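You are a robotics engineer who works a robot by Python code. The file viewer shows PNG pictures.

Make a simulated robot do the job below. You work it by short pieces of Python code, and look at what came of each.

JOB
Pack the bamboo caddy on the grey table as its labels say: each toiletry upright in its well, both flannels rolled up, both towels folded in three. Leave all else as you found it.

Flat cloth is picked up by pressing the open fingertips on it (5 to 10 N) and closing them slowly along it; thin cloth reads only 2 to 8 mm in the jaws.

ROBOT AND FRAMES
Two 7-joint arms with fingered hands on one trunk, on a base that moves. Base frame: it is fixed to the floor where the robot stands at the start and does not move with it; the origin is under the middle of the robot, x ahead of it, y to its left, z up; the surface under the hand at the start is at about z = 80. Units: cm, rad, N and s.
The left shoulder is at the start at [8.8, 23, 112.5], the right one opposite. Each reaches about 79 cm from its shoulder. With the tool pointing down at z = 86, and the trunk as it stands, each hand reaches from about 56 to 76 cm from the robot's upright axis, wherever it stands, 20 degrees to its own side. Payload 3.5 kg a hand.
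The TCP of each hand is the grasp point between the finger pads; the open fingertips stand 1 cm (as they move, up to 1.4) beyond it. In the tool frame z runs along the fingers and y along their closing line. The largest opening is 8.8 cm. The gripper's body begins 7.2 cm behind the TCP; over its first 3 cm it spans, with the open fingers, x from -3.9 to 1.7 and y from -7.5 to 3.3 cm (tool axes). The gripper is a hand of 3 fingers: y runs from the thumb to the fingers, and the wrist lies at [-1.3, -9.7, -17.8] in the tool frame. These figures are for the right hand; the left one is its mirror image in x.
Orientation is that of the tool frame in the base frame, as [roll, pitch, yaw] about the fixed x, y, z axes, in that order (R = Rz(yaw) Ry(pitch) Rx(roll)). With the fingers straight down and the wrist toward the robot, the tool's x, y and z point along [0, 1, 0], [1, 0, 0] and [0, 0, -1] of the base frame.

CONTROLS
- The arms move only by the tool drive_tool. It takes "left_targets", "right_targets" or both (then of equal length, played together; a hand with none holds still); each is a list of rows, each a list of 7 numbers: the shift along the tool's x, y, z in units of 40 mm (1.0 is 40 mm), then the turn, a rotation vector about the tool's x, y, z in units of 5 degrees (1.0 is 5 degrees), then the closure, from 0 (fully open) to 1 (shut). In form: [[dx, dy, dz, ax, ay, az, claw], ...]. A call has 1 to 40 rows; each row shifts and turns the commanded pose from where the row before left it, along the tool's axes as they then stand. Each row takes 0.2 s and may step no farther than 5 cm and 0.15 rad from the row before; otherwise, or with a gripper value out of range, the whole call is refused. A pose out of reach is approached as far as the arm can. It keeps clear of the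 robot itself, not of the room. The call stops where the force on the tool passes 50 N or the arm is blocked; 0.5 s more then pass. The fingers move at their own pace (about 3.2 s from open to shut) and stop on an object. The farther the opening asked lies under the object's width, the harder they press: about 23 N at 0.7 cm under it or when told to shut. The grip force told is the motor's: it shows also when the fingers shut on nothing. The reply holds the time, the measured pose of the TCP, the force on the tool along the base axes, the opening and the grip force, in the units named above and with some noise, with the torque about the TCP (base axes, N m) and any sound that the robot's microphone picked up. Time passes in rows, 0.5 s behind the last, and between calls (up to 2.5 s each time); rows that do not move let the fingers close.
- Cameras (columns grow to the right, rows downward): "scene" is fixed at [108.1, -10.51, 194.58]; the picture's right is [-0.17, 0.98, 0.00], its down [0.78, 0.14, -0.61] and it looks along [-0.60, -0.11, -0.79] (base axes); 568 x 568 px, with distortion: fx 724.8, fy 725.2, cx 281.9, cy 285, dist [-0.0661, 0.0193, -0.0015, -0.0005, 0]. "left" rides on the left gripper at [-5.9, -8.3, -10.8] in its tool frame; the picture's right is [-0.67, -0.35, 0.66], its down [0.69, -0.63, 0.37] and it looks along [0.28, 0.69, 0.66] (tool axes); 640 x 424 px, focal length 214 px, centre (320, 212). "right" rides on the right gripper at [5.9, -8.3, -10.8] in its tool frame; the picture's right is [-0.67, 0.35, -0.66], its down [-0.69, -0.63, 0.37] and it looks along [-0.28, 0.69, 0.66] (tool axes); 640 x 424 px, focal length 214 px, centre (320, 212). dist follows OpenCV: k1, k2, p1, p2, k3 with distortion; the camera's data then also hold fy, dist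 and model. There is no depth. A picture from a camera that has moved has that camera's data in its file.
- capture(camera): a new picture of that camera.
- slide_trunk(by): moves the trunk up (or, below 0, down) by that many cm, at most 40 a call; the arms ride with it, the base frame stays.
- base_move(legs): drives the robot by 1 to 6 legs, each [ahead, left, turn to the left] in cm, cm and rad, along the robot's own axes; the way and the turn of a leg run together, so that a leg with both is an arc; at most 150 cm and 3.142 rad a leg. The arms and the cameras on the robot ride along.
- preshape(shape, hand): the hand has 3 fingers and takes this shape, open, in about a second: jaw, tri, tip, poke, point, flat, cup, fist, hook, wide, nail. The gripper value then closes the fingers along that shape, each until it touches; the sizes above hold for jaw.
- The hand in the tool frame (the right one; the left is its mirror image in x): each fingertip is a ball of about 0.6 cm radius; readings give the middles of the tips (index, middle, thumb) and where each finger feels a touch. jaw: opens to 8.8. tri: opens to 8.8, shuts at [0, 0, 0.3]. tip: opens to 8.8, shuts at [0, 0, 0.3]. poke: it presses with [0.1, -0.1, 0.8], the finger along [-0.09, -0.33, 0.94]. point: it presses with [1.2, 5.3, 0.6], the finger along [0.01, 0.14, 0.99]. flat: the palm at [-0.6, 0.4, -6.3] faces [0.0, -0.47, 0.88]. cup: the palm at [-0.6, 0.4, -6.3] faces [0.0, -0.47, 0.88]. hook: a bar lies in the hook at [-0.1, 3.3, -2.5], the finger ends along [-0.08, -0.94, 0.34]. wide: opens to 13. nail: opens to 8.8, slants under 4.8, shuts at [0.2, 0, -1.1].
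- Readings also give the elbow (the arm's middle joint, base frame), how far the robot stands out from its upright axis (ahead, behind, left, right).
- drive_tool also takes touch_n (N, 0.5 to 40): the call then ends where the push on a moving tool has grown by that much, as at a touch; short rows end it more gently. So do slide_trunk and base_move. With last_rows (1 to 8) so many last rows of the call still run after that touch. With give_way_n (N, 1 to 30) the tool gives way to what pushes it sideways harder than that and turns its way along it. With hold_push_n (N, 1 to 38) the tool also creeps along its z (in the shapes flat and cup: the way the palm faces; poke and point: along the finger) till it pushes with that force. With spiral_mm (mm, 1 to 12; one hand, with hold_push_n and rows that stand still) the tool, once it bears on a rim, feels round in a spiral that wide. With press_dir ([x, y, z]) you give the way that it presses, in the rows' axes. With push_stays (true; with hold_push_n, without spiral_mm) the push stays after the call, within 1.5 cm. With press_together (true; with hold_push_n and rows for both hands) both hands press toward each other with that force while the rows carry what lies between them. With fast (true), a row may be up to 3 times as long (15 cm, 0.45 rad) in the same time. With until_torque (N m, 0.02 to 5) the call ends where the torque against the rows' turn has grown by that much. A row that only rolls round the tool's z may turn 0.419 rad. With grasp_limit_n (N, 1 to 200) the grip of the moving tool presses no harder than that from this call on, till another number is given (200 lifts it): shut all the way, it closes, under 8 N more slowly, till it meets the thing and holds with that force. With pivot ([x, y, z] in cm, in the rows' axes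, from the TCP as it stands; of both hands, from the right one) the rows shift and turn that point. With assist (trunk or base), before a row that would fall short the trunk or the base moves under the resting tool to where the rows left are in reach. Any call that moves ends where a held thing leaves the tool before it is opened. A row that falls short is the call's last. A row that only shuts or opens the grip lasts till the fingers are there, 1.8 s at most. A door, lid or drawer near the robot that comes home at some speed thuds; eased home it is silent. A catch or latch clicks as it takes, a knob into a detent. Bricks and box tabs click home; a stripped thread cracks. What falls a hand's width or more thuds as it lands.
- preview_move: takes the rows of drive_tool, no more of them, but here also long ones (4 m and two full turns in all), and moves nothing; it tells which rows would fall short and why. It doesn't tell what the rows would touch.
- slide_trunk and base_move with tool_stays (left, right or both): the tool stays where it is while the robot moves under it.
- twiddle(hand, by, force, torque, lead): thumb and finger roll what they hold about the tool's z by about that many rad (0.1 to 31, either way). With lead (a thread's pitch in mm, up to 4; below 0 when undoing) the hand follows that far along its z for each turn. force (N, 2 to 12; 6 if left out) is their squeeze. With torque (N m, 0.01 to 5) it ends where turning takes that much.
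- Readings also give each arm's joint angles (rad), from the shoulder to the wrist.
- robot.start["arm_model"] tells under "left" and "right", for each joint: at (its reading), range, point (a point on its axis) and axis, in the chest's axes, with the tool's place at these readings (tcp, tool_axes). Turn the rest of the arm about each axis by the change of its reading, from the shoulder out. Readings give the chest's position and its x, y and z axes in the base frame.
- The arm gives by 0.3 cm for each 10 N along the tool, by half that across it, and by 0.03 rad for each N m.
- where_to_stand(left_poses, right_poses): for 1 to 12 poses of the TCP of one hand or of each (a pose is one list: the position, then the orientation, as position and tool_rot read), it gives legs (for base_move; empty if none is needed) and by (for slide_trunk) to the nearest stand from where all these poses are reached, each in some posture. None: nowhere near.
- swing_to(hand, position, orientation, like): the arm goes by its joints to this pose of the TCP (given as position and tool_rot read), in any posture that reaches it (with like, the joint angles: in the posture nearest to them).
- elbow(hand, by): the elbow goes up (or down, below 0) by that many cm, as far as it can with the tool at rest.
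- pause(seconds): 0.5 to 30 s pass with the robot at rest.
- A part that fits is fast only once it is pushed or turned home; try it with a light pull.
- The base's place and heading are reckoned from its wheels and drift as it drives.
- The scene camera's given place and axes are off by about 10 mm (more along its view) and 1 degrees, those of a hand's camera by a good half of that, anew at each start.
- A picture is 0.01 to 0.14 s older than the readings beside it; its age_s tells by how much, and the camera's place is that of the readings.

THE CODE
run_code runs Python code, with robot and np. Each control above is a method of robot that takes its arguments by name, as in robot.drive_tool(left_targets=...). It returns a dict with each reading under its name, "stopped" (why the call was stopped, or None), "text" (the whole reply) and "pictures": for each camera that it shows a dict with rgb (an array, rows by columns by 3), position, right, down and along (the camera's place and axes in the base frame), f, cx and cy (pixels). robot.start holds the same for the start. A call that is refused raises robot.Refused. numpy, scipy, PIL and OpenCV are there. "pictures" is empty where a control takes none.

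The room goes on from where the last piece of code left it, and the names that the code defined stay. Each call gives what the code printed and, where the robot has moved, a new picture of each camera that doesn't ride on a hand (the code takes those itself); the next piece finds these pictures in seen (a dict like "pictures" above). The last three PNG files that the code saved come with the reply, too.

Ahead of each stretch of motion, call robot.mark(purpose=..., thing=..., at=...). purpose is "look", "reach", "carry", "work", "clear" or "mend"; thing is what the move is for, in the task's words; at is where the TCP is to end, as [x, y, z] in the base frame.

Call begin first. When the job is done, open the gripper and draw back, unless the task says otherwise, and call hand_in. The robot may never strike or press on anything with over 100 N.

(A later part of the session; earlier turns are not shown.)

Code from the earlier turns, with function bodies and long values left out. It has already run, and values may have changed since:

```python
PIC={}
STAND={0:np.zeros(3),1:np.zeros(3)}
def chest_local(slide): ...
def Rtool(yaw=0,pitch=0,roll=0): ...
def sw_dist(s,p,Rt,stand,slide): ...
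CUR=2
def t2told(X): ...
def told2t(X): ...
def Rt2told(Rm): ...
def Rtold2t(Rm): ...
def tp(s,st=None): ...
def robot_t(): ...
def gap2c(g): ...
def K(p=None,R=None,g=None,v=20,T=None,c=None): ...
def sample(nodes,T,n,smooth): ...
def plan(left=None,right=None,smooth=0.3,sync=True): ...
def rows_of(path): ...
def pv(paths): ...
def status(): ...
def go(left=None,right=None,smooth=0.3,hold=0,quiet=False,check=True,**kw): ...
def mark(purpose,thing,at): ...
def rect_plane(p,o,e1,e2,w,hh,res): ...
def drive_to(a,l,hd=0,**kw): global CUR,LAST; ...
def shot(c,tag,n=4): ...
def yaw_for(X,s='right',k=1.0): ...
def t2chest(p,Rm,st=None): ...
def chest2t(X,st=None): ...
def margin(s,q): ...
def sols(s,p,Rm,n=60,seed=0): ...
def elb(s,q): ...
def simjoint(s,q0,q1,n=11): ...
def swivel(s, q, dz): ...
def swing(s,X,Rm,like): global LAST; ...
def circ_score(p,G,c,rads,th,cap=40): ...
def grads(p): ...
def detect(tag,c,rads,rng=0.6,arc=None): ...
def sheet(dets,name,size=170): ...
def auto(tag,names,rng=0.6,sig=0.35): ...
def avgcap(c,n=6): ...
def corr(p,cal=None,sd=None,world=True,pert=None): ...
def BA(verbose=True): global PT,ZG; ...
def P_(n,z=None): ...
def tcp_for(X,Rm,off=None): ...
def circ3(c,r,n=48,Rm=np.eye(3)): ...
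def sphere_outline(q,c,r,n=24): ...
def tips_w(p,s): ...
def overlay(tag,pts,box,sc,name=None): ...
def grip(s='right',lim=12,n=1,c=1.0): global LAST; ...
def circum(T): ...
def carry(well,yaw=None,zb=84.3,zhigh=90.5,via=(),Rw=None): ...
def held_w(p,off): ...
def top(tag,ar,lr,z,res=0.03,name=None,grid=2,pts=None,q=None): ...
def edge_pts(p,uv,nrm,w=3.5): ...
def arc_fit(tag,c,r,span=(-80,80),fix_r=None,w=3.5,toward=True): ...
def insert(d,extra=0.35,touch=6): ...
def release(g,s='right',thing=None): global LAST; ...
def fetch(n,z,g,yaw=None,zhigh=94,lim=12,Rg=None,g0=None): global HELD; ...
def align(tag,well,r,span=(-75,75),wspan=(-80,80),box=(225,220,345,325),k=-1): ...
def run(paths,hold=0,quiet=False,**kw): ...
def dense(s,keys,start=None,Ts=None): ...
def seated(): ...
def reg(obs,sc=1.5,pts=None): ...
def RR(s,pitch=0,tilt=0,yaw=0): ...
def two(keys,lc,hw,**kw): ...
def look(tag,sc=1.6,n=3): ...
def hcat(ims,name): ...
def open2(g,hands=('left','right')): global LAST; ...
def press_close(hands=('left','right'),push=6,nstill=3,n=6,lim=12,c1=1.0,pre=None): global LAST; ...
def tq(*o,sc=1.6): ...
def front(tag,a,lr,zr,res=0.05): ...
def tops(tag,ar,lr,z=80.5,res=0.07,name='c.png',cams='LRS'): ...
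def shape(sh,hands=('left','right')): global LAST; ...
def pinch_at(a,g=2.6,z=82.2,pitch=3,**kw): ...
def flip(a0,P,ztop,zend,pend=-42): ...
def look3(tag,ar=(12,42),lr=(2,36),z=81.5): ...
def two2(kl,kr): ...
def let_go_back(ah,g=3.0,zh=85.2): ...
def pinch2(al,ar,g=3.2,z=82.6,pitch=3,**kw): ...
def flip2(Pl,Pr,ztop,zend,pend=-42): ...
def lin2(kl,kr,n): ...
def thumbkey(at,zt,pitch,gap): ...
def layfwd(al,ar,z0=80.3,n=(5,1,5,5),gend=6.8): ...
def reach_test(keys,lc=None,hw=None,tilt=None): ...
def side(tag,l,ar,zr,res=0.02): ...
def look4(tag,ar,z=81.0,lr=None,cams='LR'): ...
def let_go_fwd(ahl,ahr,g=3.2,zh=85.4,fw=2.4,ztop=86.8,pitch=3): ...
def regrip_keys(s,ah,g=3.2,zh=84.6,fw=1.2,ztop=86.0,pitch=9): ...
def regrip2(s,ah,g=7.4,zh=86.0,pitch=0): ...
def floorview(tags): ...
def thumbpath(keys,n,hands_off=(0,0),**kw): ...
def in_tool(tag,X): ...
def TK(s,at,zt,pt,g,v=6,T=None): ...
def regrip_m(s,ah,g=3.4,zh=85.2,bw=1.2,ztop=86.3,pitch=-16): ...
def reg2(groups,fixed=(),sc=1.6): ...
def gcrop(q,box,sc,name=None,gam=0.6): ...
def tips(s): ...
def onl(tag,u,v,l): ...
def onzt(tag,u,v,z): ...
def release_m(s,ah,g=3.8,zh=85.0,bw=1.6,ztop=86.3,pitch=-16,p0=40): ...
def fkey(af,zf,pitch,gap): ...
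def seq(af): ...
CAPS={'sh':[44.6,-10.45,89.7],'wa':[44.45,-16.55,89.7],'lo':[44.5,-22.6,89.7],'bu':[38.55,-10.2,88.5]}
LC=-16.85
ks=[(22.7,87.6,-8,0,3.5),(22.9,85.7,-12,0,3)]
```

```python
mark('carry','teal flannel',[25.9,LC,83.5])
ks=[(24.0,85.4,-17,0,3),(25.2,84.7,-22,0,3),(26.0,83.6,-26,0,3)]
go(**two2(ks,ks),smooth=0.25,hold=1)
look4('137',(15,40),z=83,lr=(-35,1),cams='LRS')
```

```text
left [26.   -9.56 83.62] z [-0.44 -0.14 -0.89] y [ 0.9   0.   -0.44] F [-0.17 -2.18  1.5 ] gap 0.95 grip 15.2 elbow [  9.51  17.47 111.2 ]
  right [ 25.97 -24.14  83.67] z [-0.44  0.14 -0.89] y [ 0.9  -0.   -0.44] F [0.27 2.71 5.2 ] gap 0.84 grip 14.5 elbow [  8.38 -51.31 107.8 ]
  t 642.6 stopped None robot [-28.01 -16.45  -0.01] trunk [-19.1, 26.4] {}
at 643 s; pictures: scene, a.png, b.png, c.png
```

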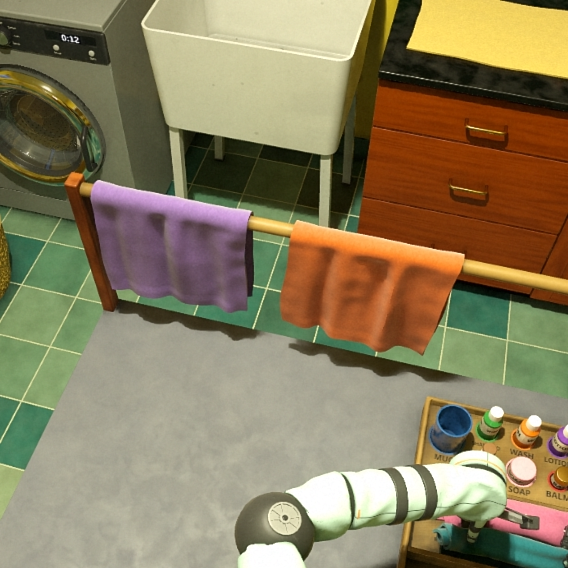

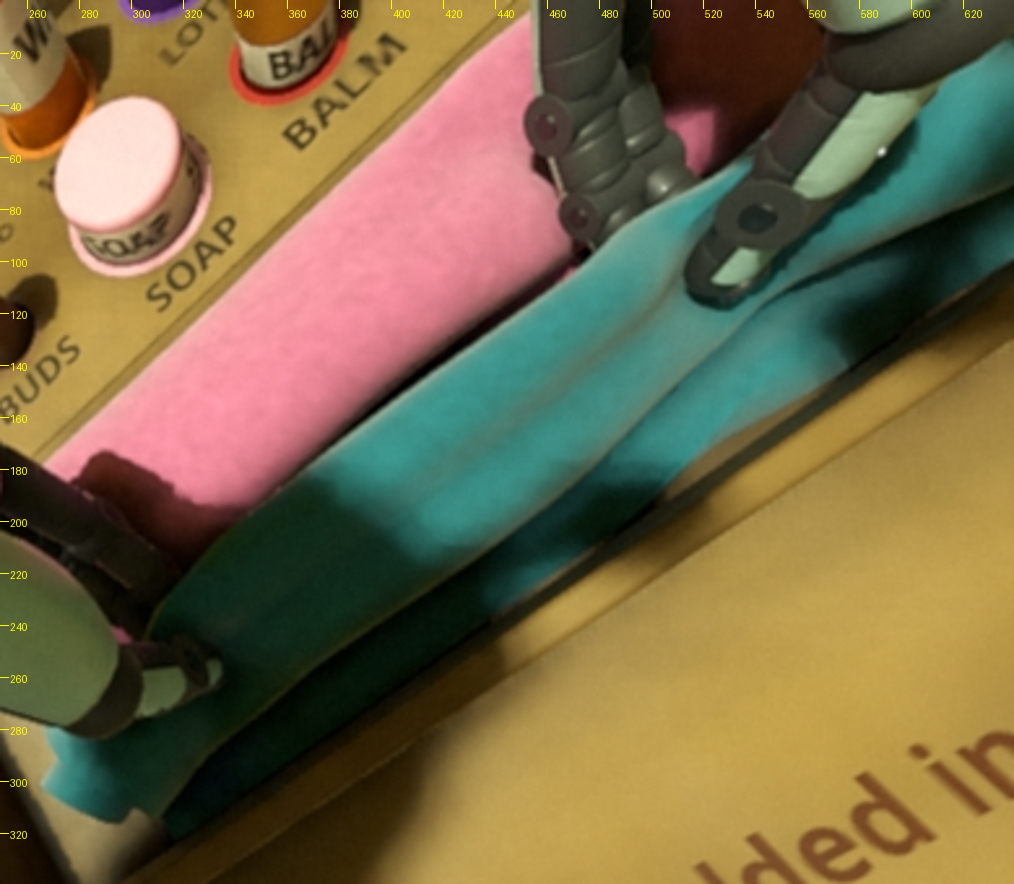

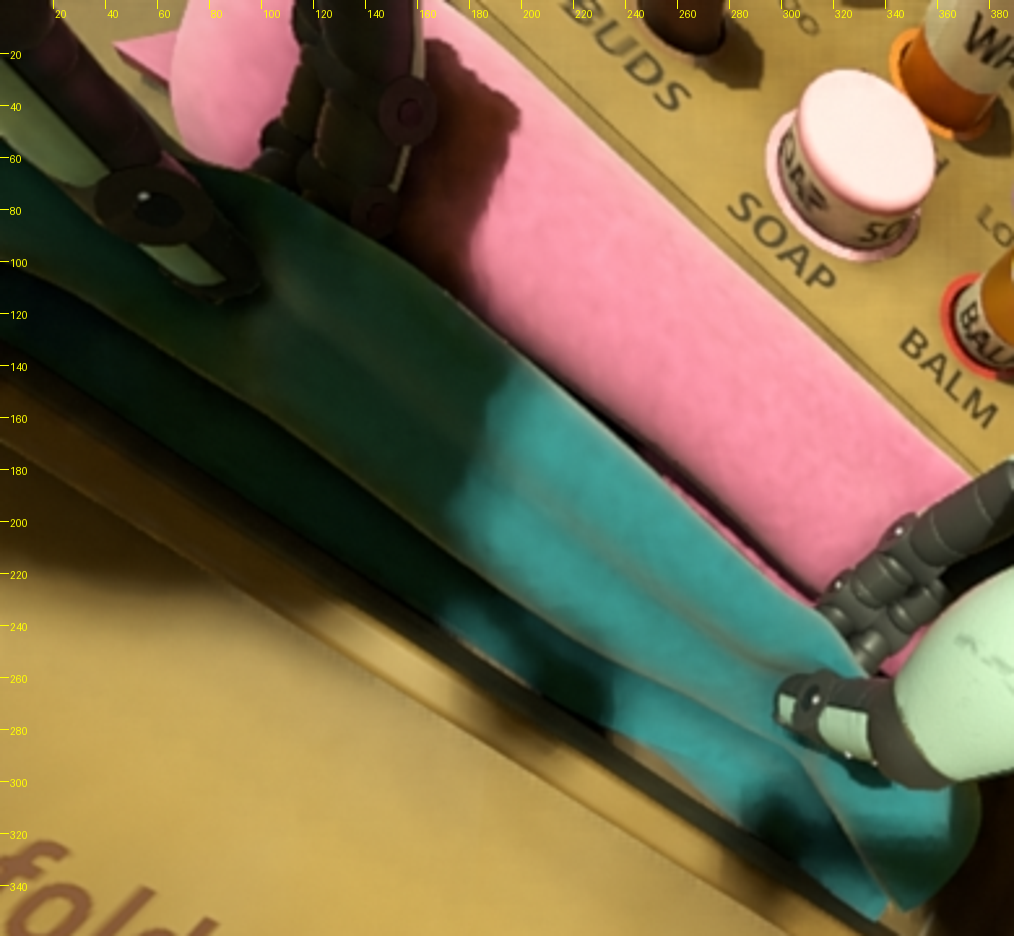

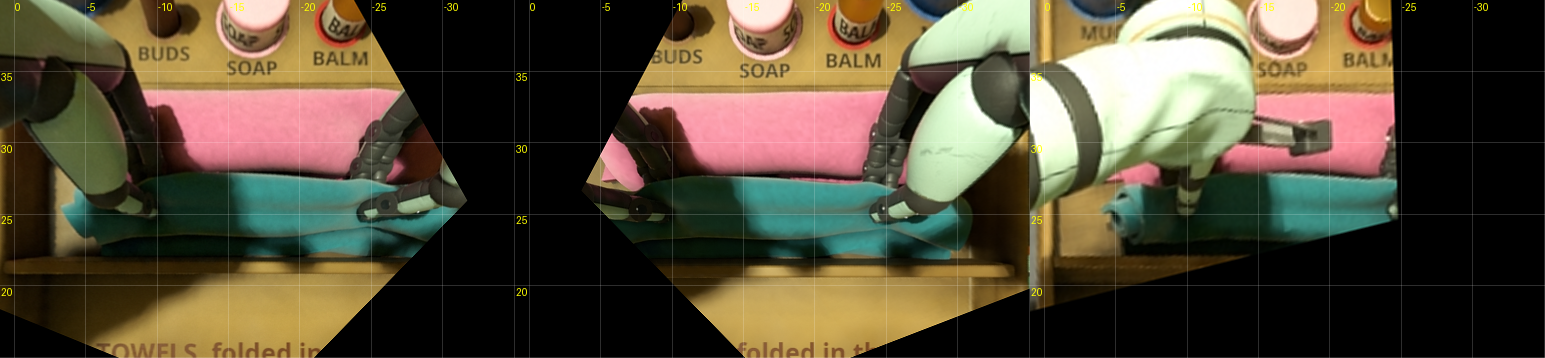

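```python
mark('mend','teal flannel',[28,LC,91.7])
ks=[(24.6,86.5,-14,0,5),(26.5,94.5,0,0,8),(32.8,96.3,10,0,8),(33.2,93.2,12,0,5),(27.8,91.6,12,0,5)]
go(**two2(ks,ks),smooth=0.3,hold=2)
look4('138',(15,40),z=83.3,lr=(-35,1),cams='LRS')
gcrop(PIC['S138'],(400,440,568,568),6,'c.png',0.8)
```

```text
left [27.78 -9.56 91.59] z [ 0.2  -0.14 -0.97] y [ 0.98 -0.01  0.2 ] F [ 0.73 -2.1   0.5 ] gap 0.95 grip 15.0 elbow [  7.82  21.31 114.  ]
  right [ 27.82 -24.22  91.54] z [ 0.2   0.14 -0.97] y [0.98 0.   0.2 ] F [1.43 3.55 1.2 ] gap 0.87 grip 14.8 elbow [  6.49 -55.56 109.4 ]
  t 648.3 stopped None robot [-28.01 -16.45  -0.01] trunk [-19.1, 26.4] {'left_mean force': [-0.14, 2.29, 0.47], 'right_mean force': [-2.11, -3.4, 1.15]}
at 648 s; pictures: scene, a.png, b.png, c.png
```

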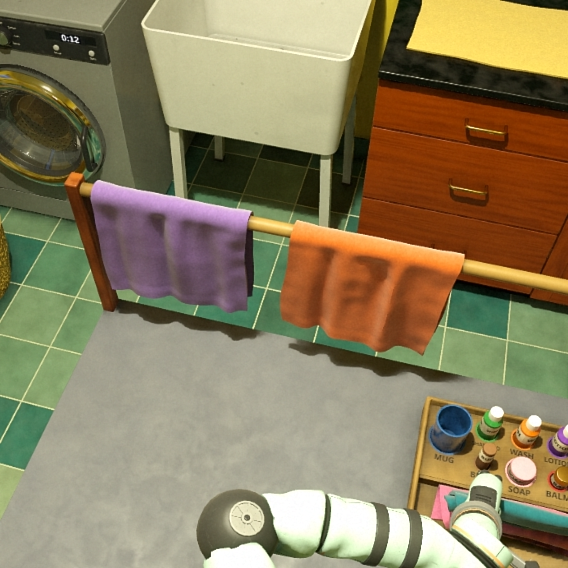

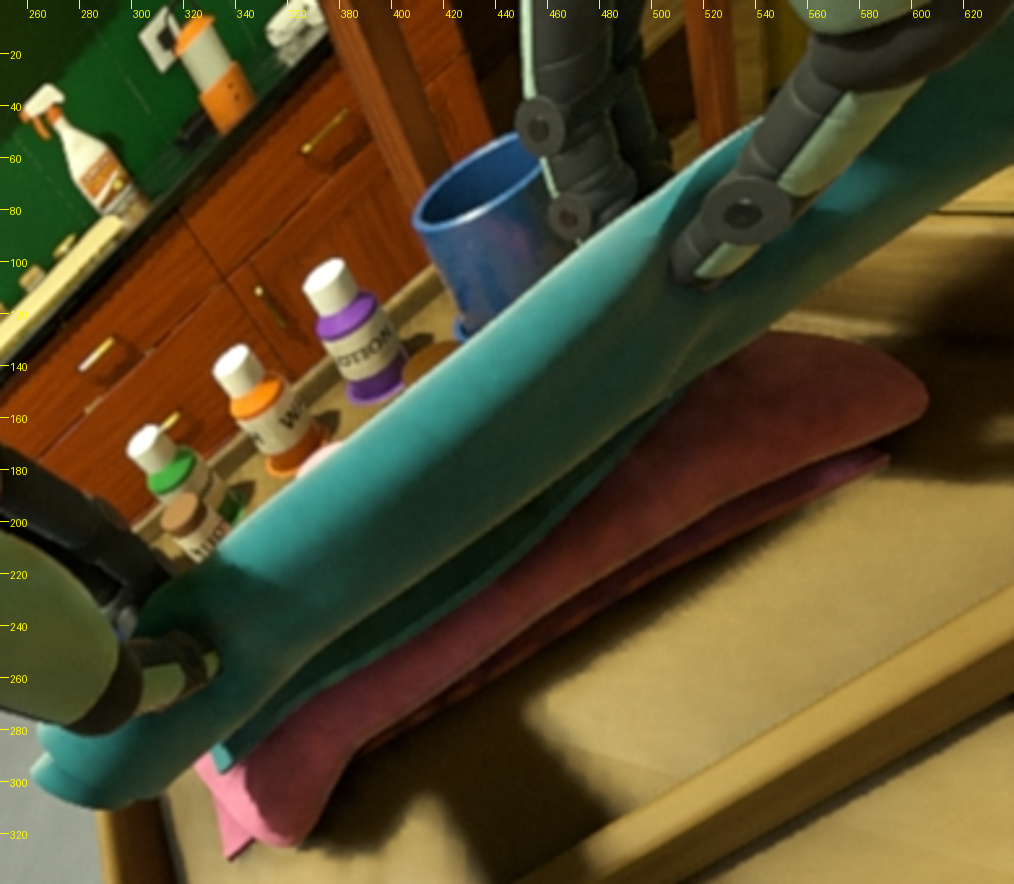

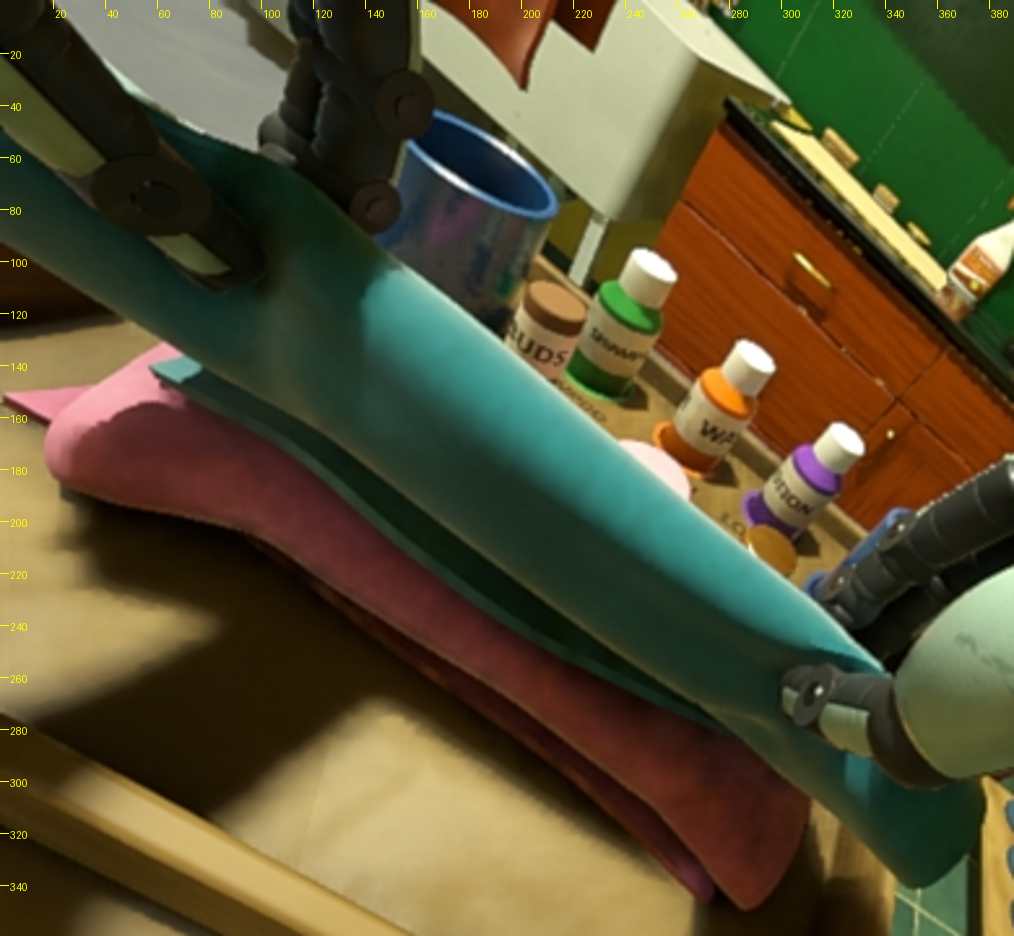

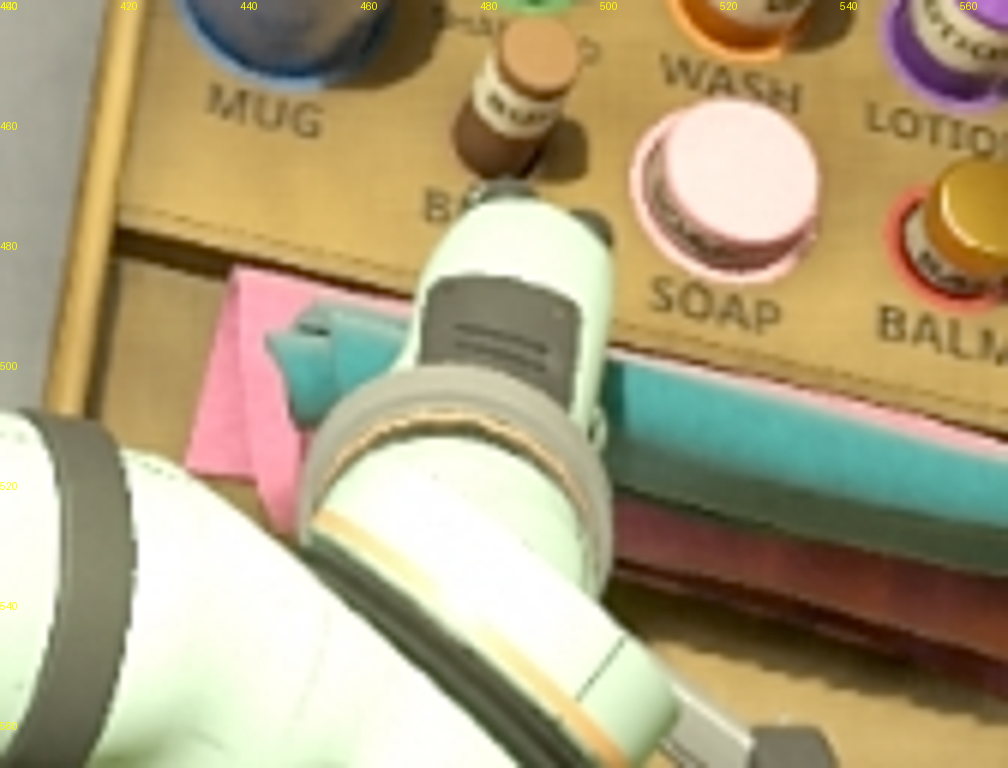

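```python
ks=[(23.3,91.3,6,0,5),(20.8,89.5,0,0,4),(20.4,88.0,-6,0,3.5)]
go(**two2(ks,ks),smooth=0.3,hold=2)
look4('139',(15,40),z=83.3,lr=(-35,1),cams='LRS')
gcrop(PIC['S139'],(400,440,568,568),6,'c.png',0.8)
```

```text
left [20.46 -9.59 87.96] z [-0.09 -0.14 -0.99] y [ 1.   -0.   -0.09] F [ 0.32 -1.57  2.7 ] gap 0.92 grip 15.1 elbow [  7.68  21.49 114.2 ]
  right [ 20.4  -24.21  88.  ] z [-0.09  0.14 -0.99] y [ 1.    0.   -0.09] F [-0.51  2.04  2.3 ] gap 0.84 grip 14.9 elbow [  6.25 -55.92 109.4 ]
  t 651.4 stopped None robot [-28.01 -16.45  -0.01] trunk [-19.1, 26.4] {'left_mean force': [-0.03, 1.91, 2.73], 'right_mean force': [0.07, -2.37, 2.26]}
at 651 s; pictures: scene, a.png, b.png, c.png
```

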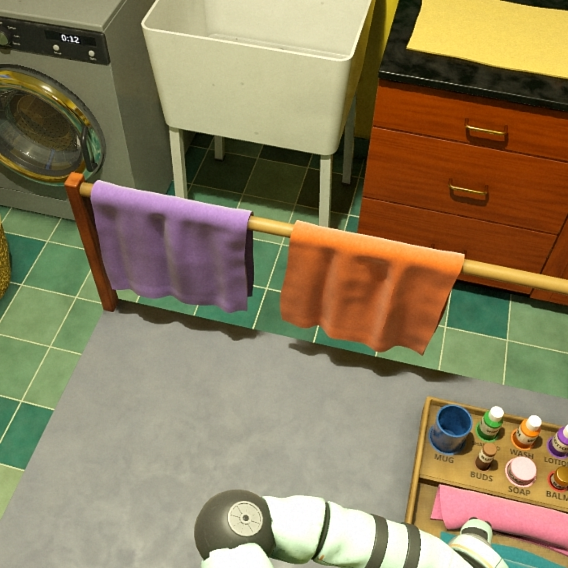

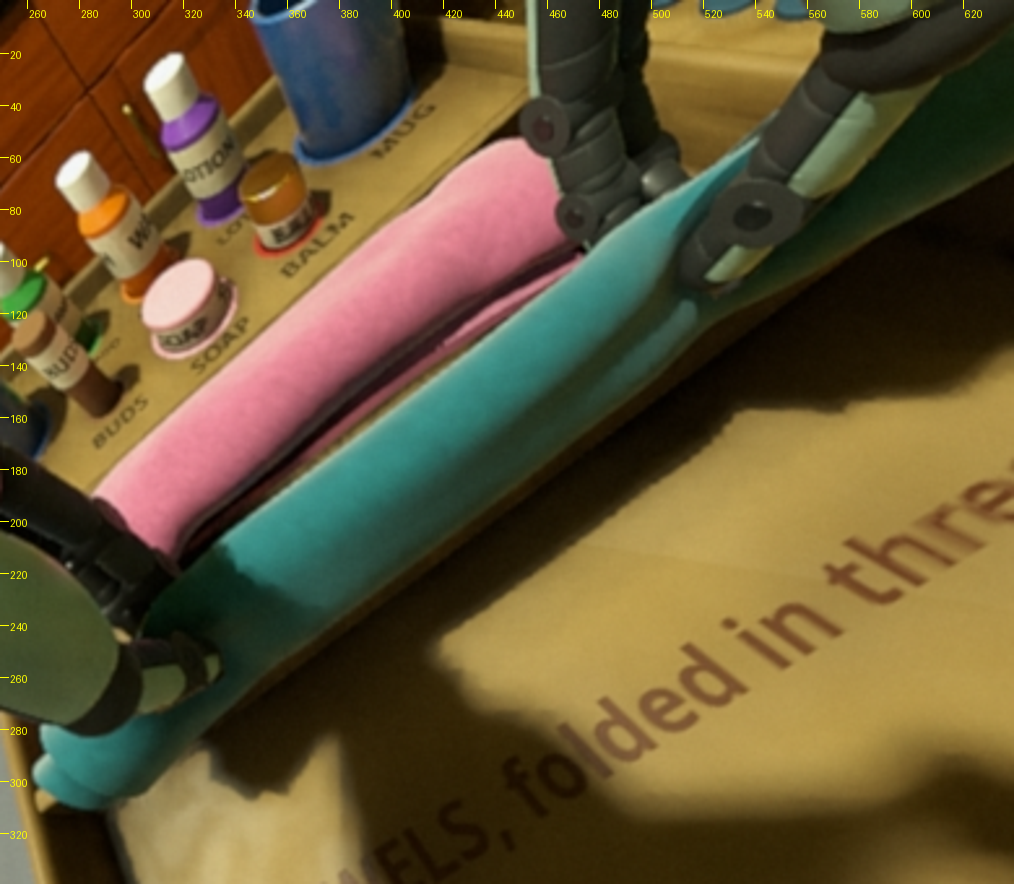

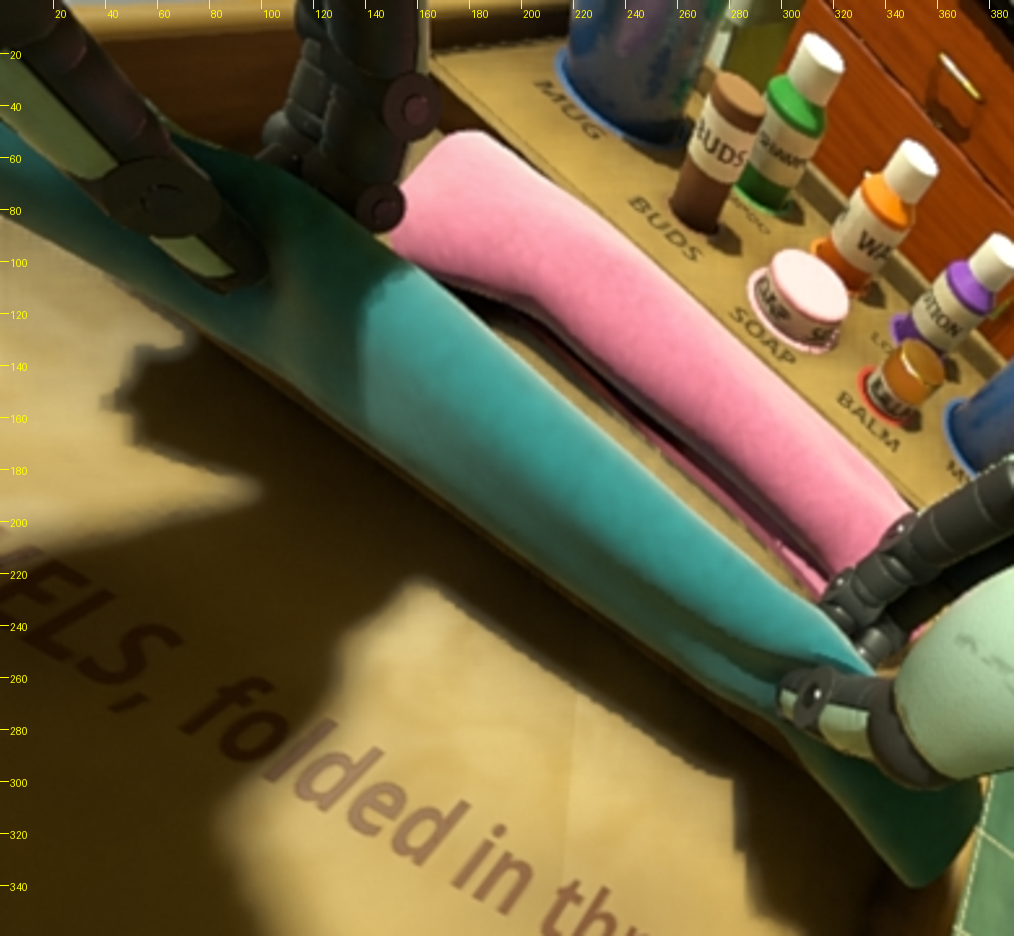

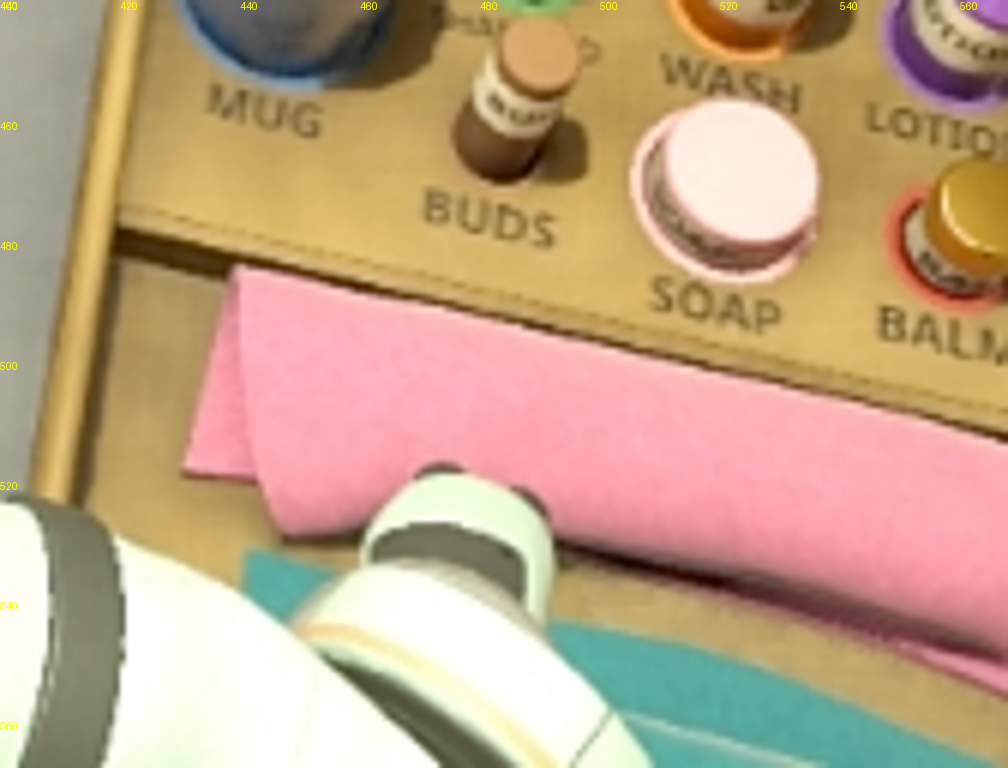

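```python
mark('carry','teal flannel',[26,LC,83.6])
ks=[(22.2,87.9,-12,0,3),(23.2,86.4,-20,0,3),(24.0,85.5,-24,0,2.5)]
go(**two2(ks,ks),smooth=0.25,hold=1)
look4('140',(15,40),z=82.5,lr=(-35,1),cams='LRS')
gcrop(PIC['S140'],(400,440,568,568),6,'c.png',0.8)
```

```text
left [23.95 -9.53 85.5 ] z [-0.41 -0.14 -0.9 ] y [ 0.91  0.   -0.41] F [ 1.65 -1.1   0.3 ] gap 0.9 grip 14.8 elbow [  9.02  18.9  112.7 ]
  right [ 24.05 -24.17  85.45] z [-0.41  0.14 -0.9 ] y [ 0.91 -0.   -0.41] F [-2.24  1.49  1.5 ] gap 0.81 grip 15.2 elbow [  7.85 -52.74 108.5 ]
  t 653.8 stopped None robot [-28.   -16.45  -0.01] trunk [-19.1, 26.4] {}
at 654 s; pictures: scene, a.png, b.png, c.png
```

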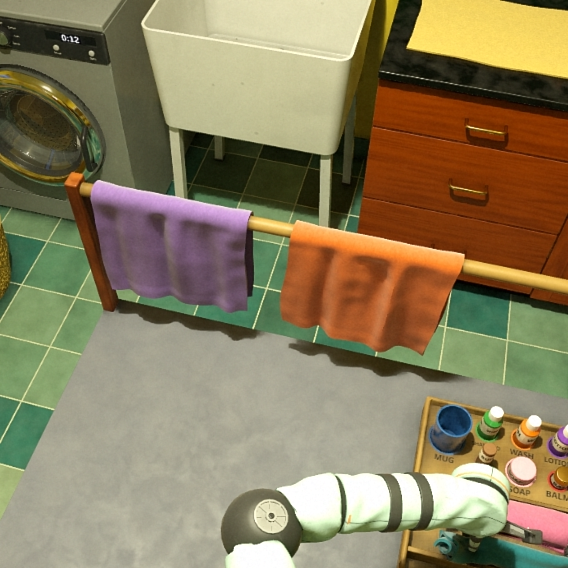

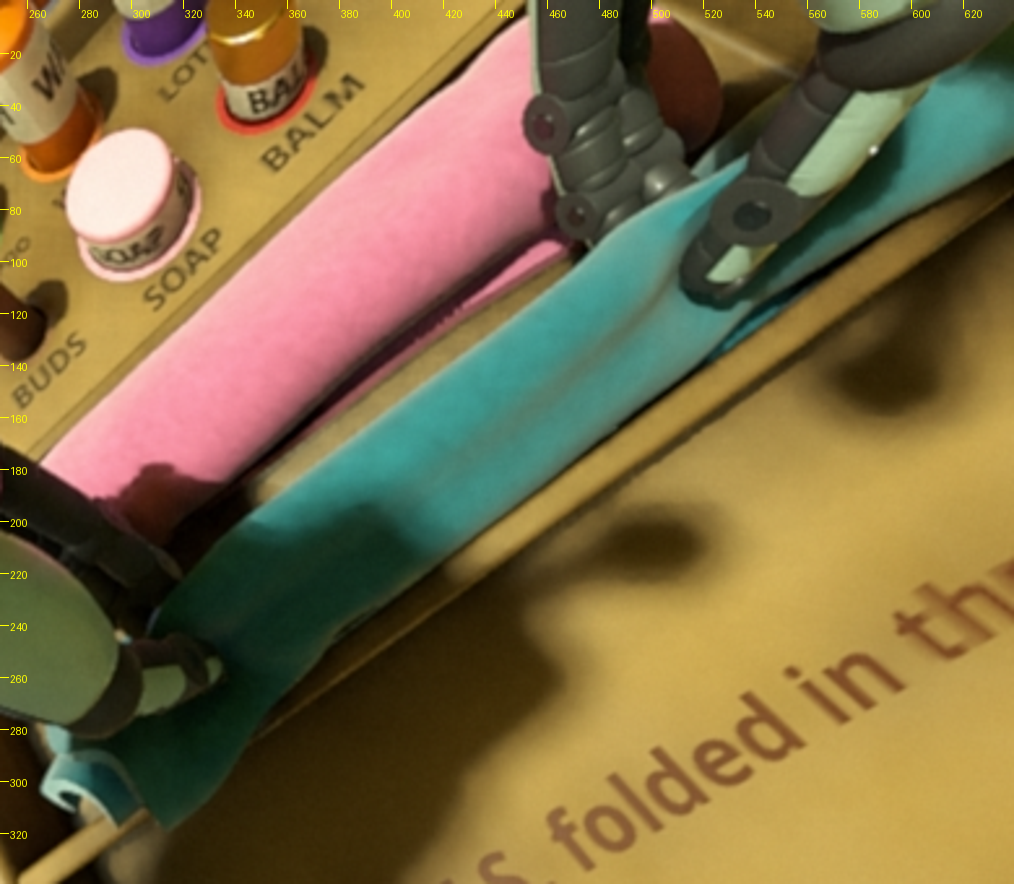

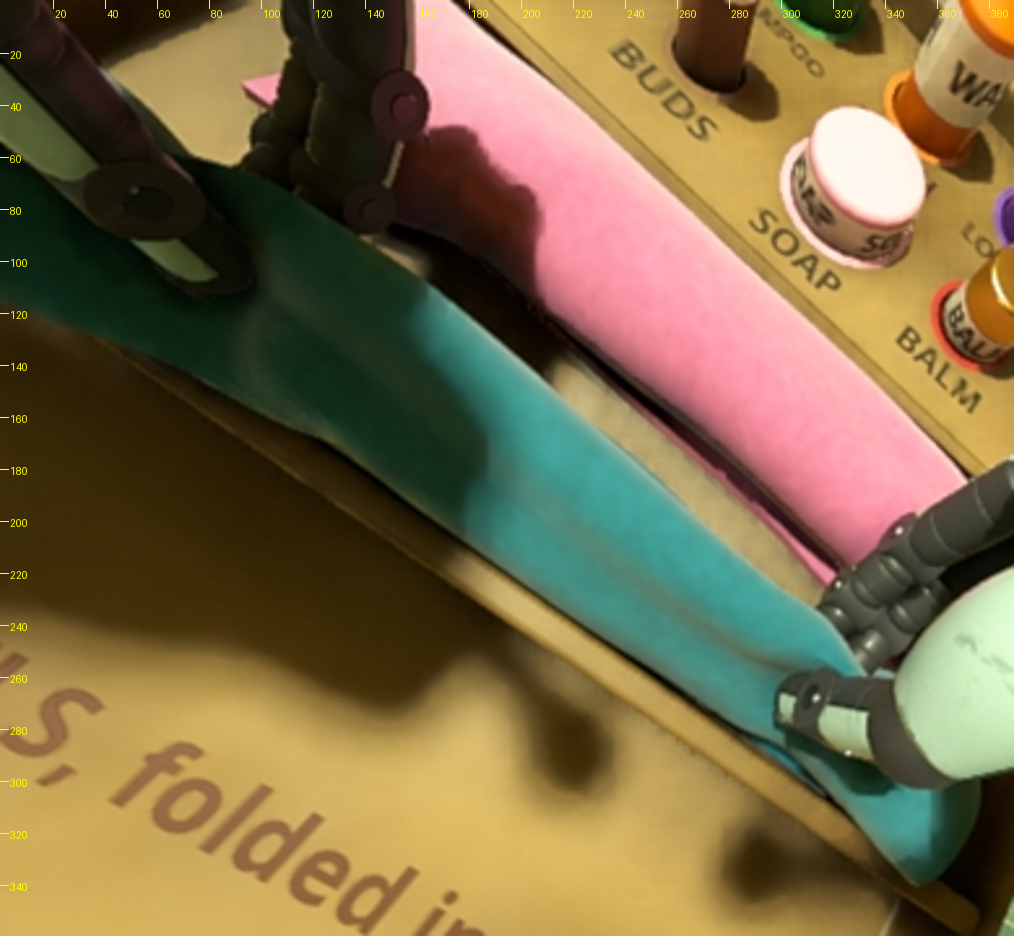

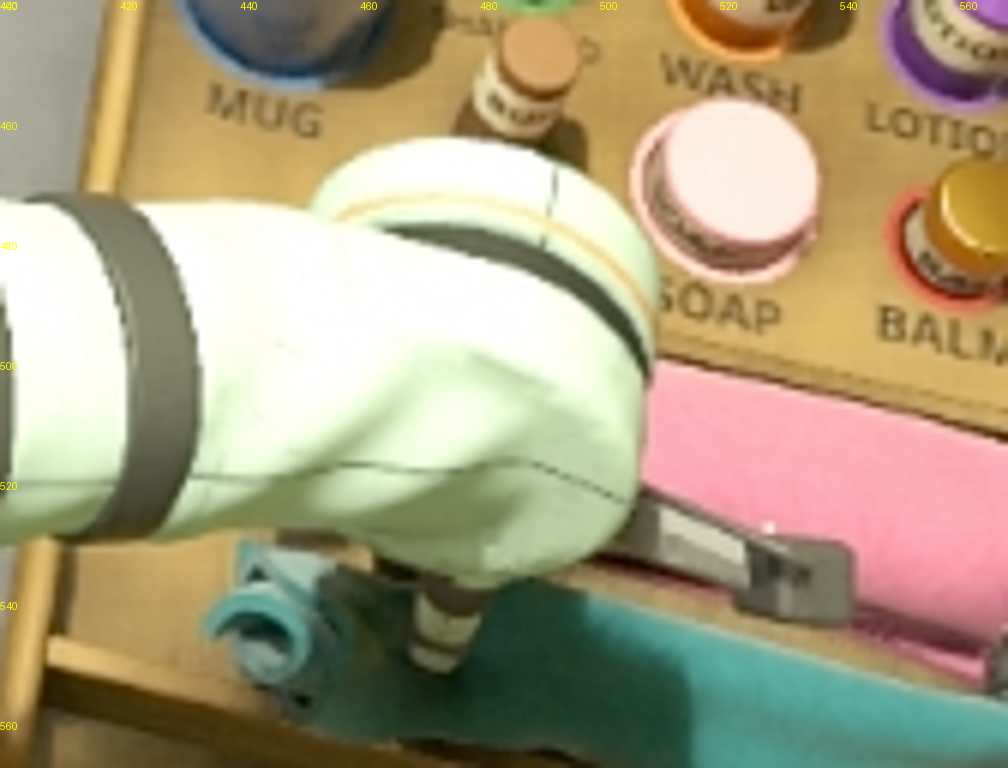

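```python
ks=[(25.5,85.0,-26,0,3),(26.6,83.9,-27,0,3)]
go(**two2(ks,ks),smooth=0.25,hold=1)
look4('141',(15,40),z=83,lr=(-35,1),cams='LRS')
gcrop(PIC['S141'],(400,440,568,568),6,'c.png',0.8)
```

```text
left [26.57 -9.6  83.89] z [-0.45 -0.14 -0.88] y [ 0.89 -0.   -0.46] F [ 0.84 -0.65  0.7 ] gap 0.87 grip 15.2 elbow [  9.69  17.1  111.1 ]
  right [ 26.57 -24.16  83.91] z [-0.45  0.14 -0.88] y [ 0.89 -0.   -0.45] F [-1.57  1.72  3.3 ] gap 0.81 grip 14.6 elbow [  8.5  -50.87 107.4 ]
  t 655.7 stopped None robot [-28.01 -16.45  -0.01] trunk [-19.1, 26.4] {}
at 656 s; pictures: scene, a.png, b.png, c.png
```

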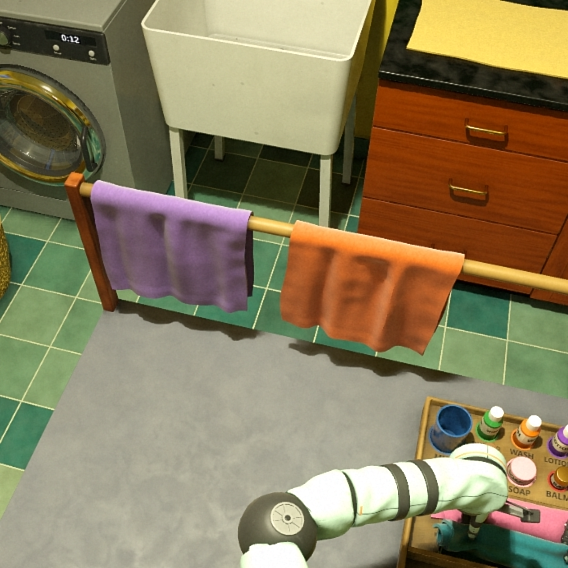

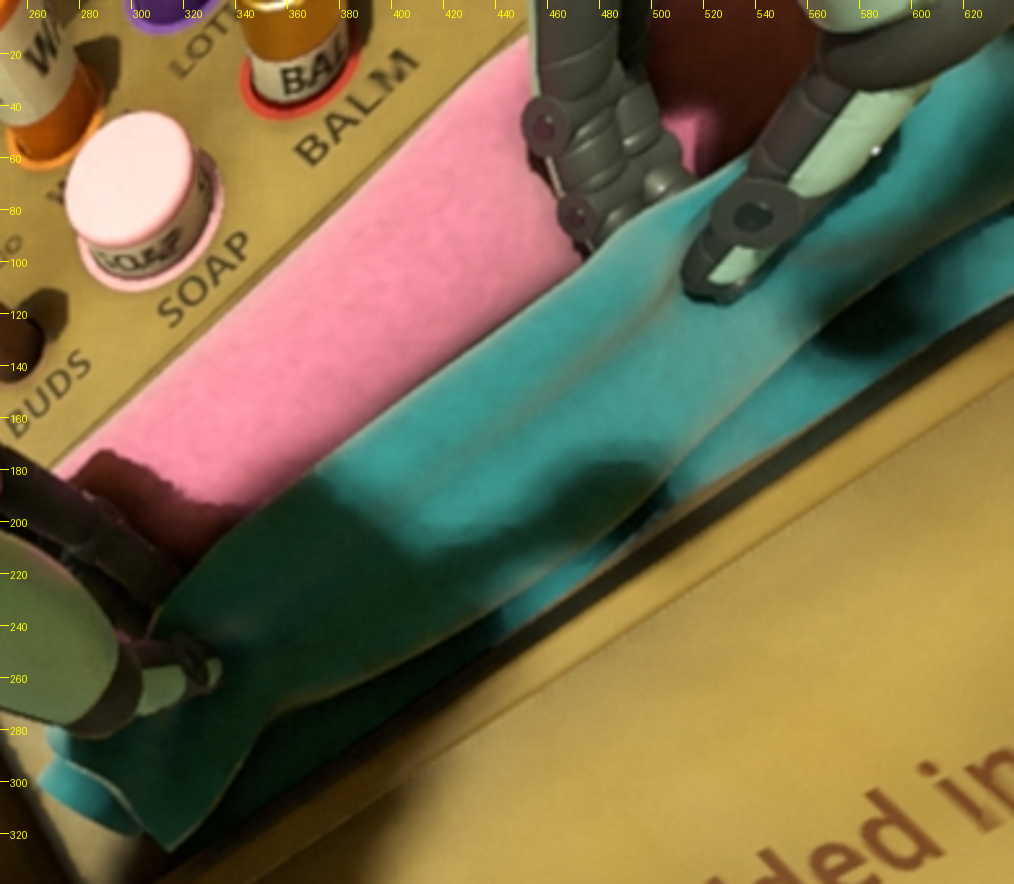

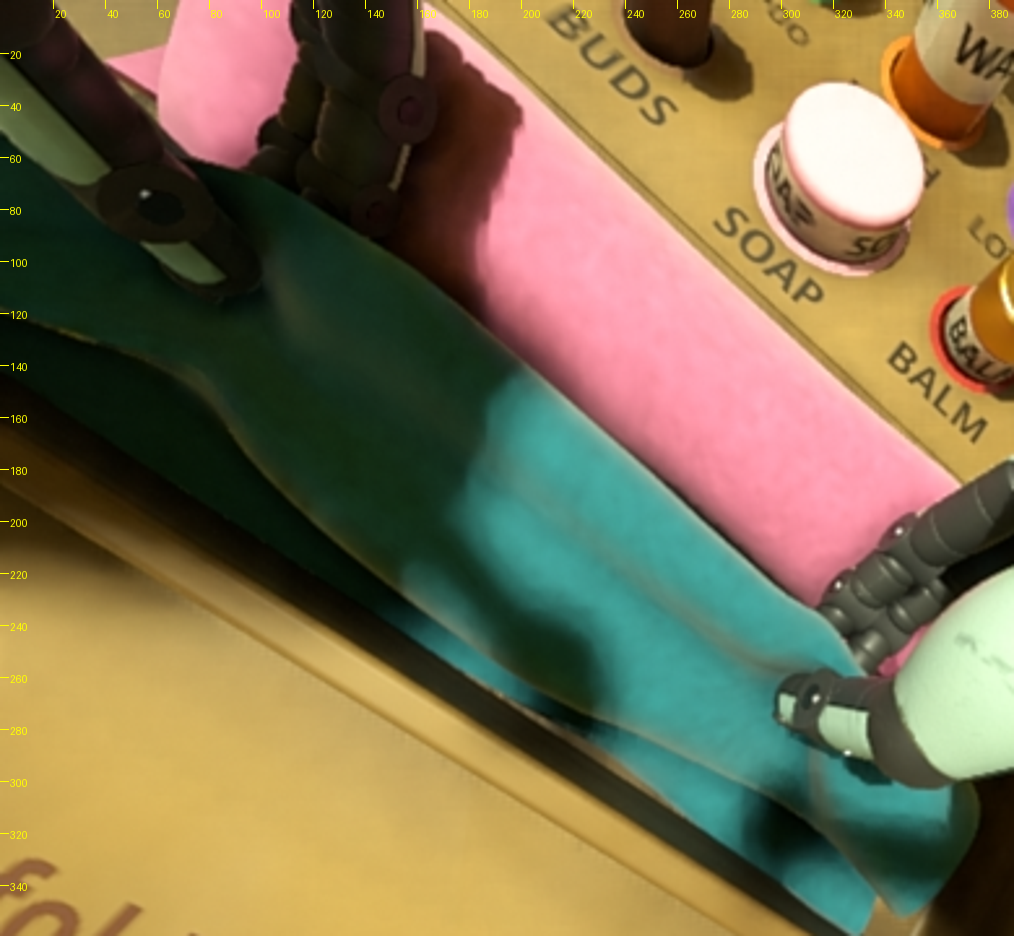

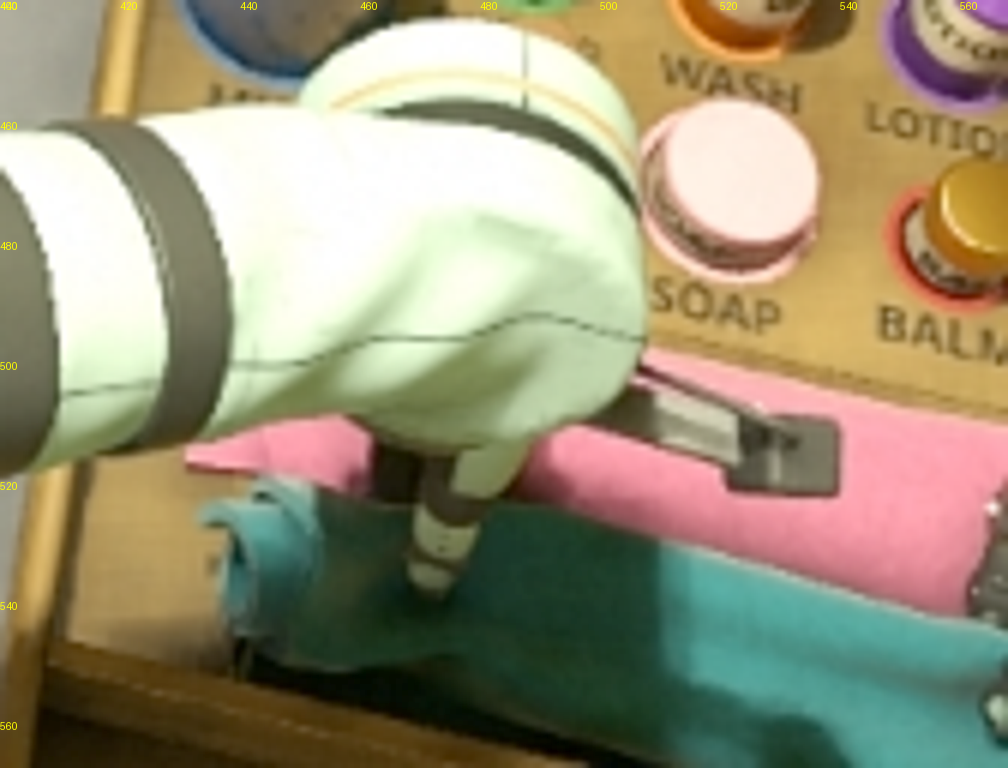

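```python
mark('mend','teal flannel',[24.4,LC,86.5])
ks=[(24.8,86.6,-14,0,5),(26.5,94.5,0,0,8),(34.0,96.3,10,0,8),(34.5,93.0,12,0,5),(28.0,91.5,10,0,5),(25.2,89.6,0,0,4),(24.5,87.3,-14,0,3)]
go(**two2(ks,ks),smooth=0.3,hold=1)
look4('142',(15,40),z=83.3,lr=(-35,1),cams='LRS')
gcrop(PIC['S142'],(400,440,568,568),6,'c.png',0.8)
```

```text
left [24.49 -9.5  87.24] z [-0.24 -0.14 -0.96] y [ 0.97  0.   -0.24] F [0.72 0.45 1.5 ] gap 0.87 grip 15.4 elbow [  8.37  20.1  113.9 ]
  right [ 24.46 -24.09  87.27] z [-0.24  0.14 -0.96] y [ 0.97 -0.   -0.24] F [-0.33  0.65  3.3 ] gap 0.84 grip 15.0 elbow [  7.31 -54.07 109.3 ]
  t 662.7 stopped None robot [-28.01 -16.45  -0.01] trunk [-19.1, 26.4] {}
at 663 s; pictures: scene, a.png, b.png, c.png
```

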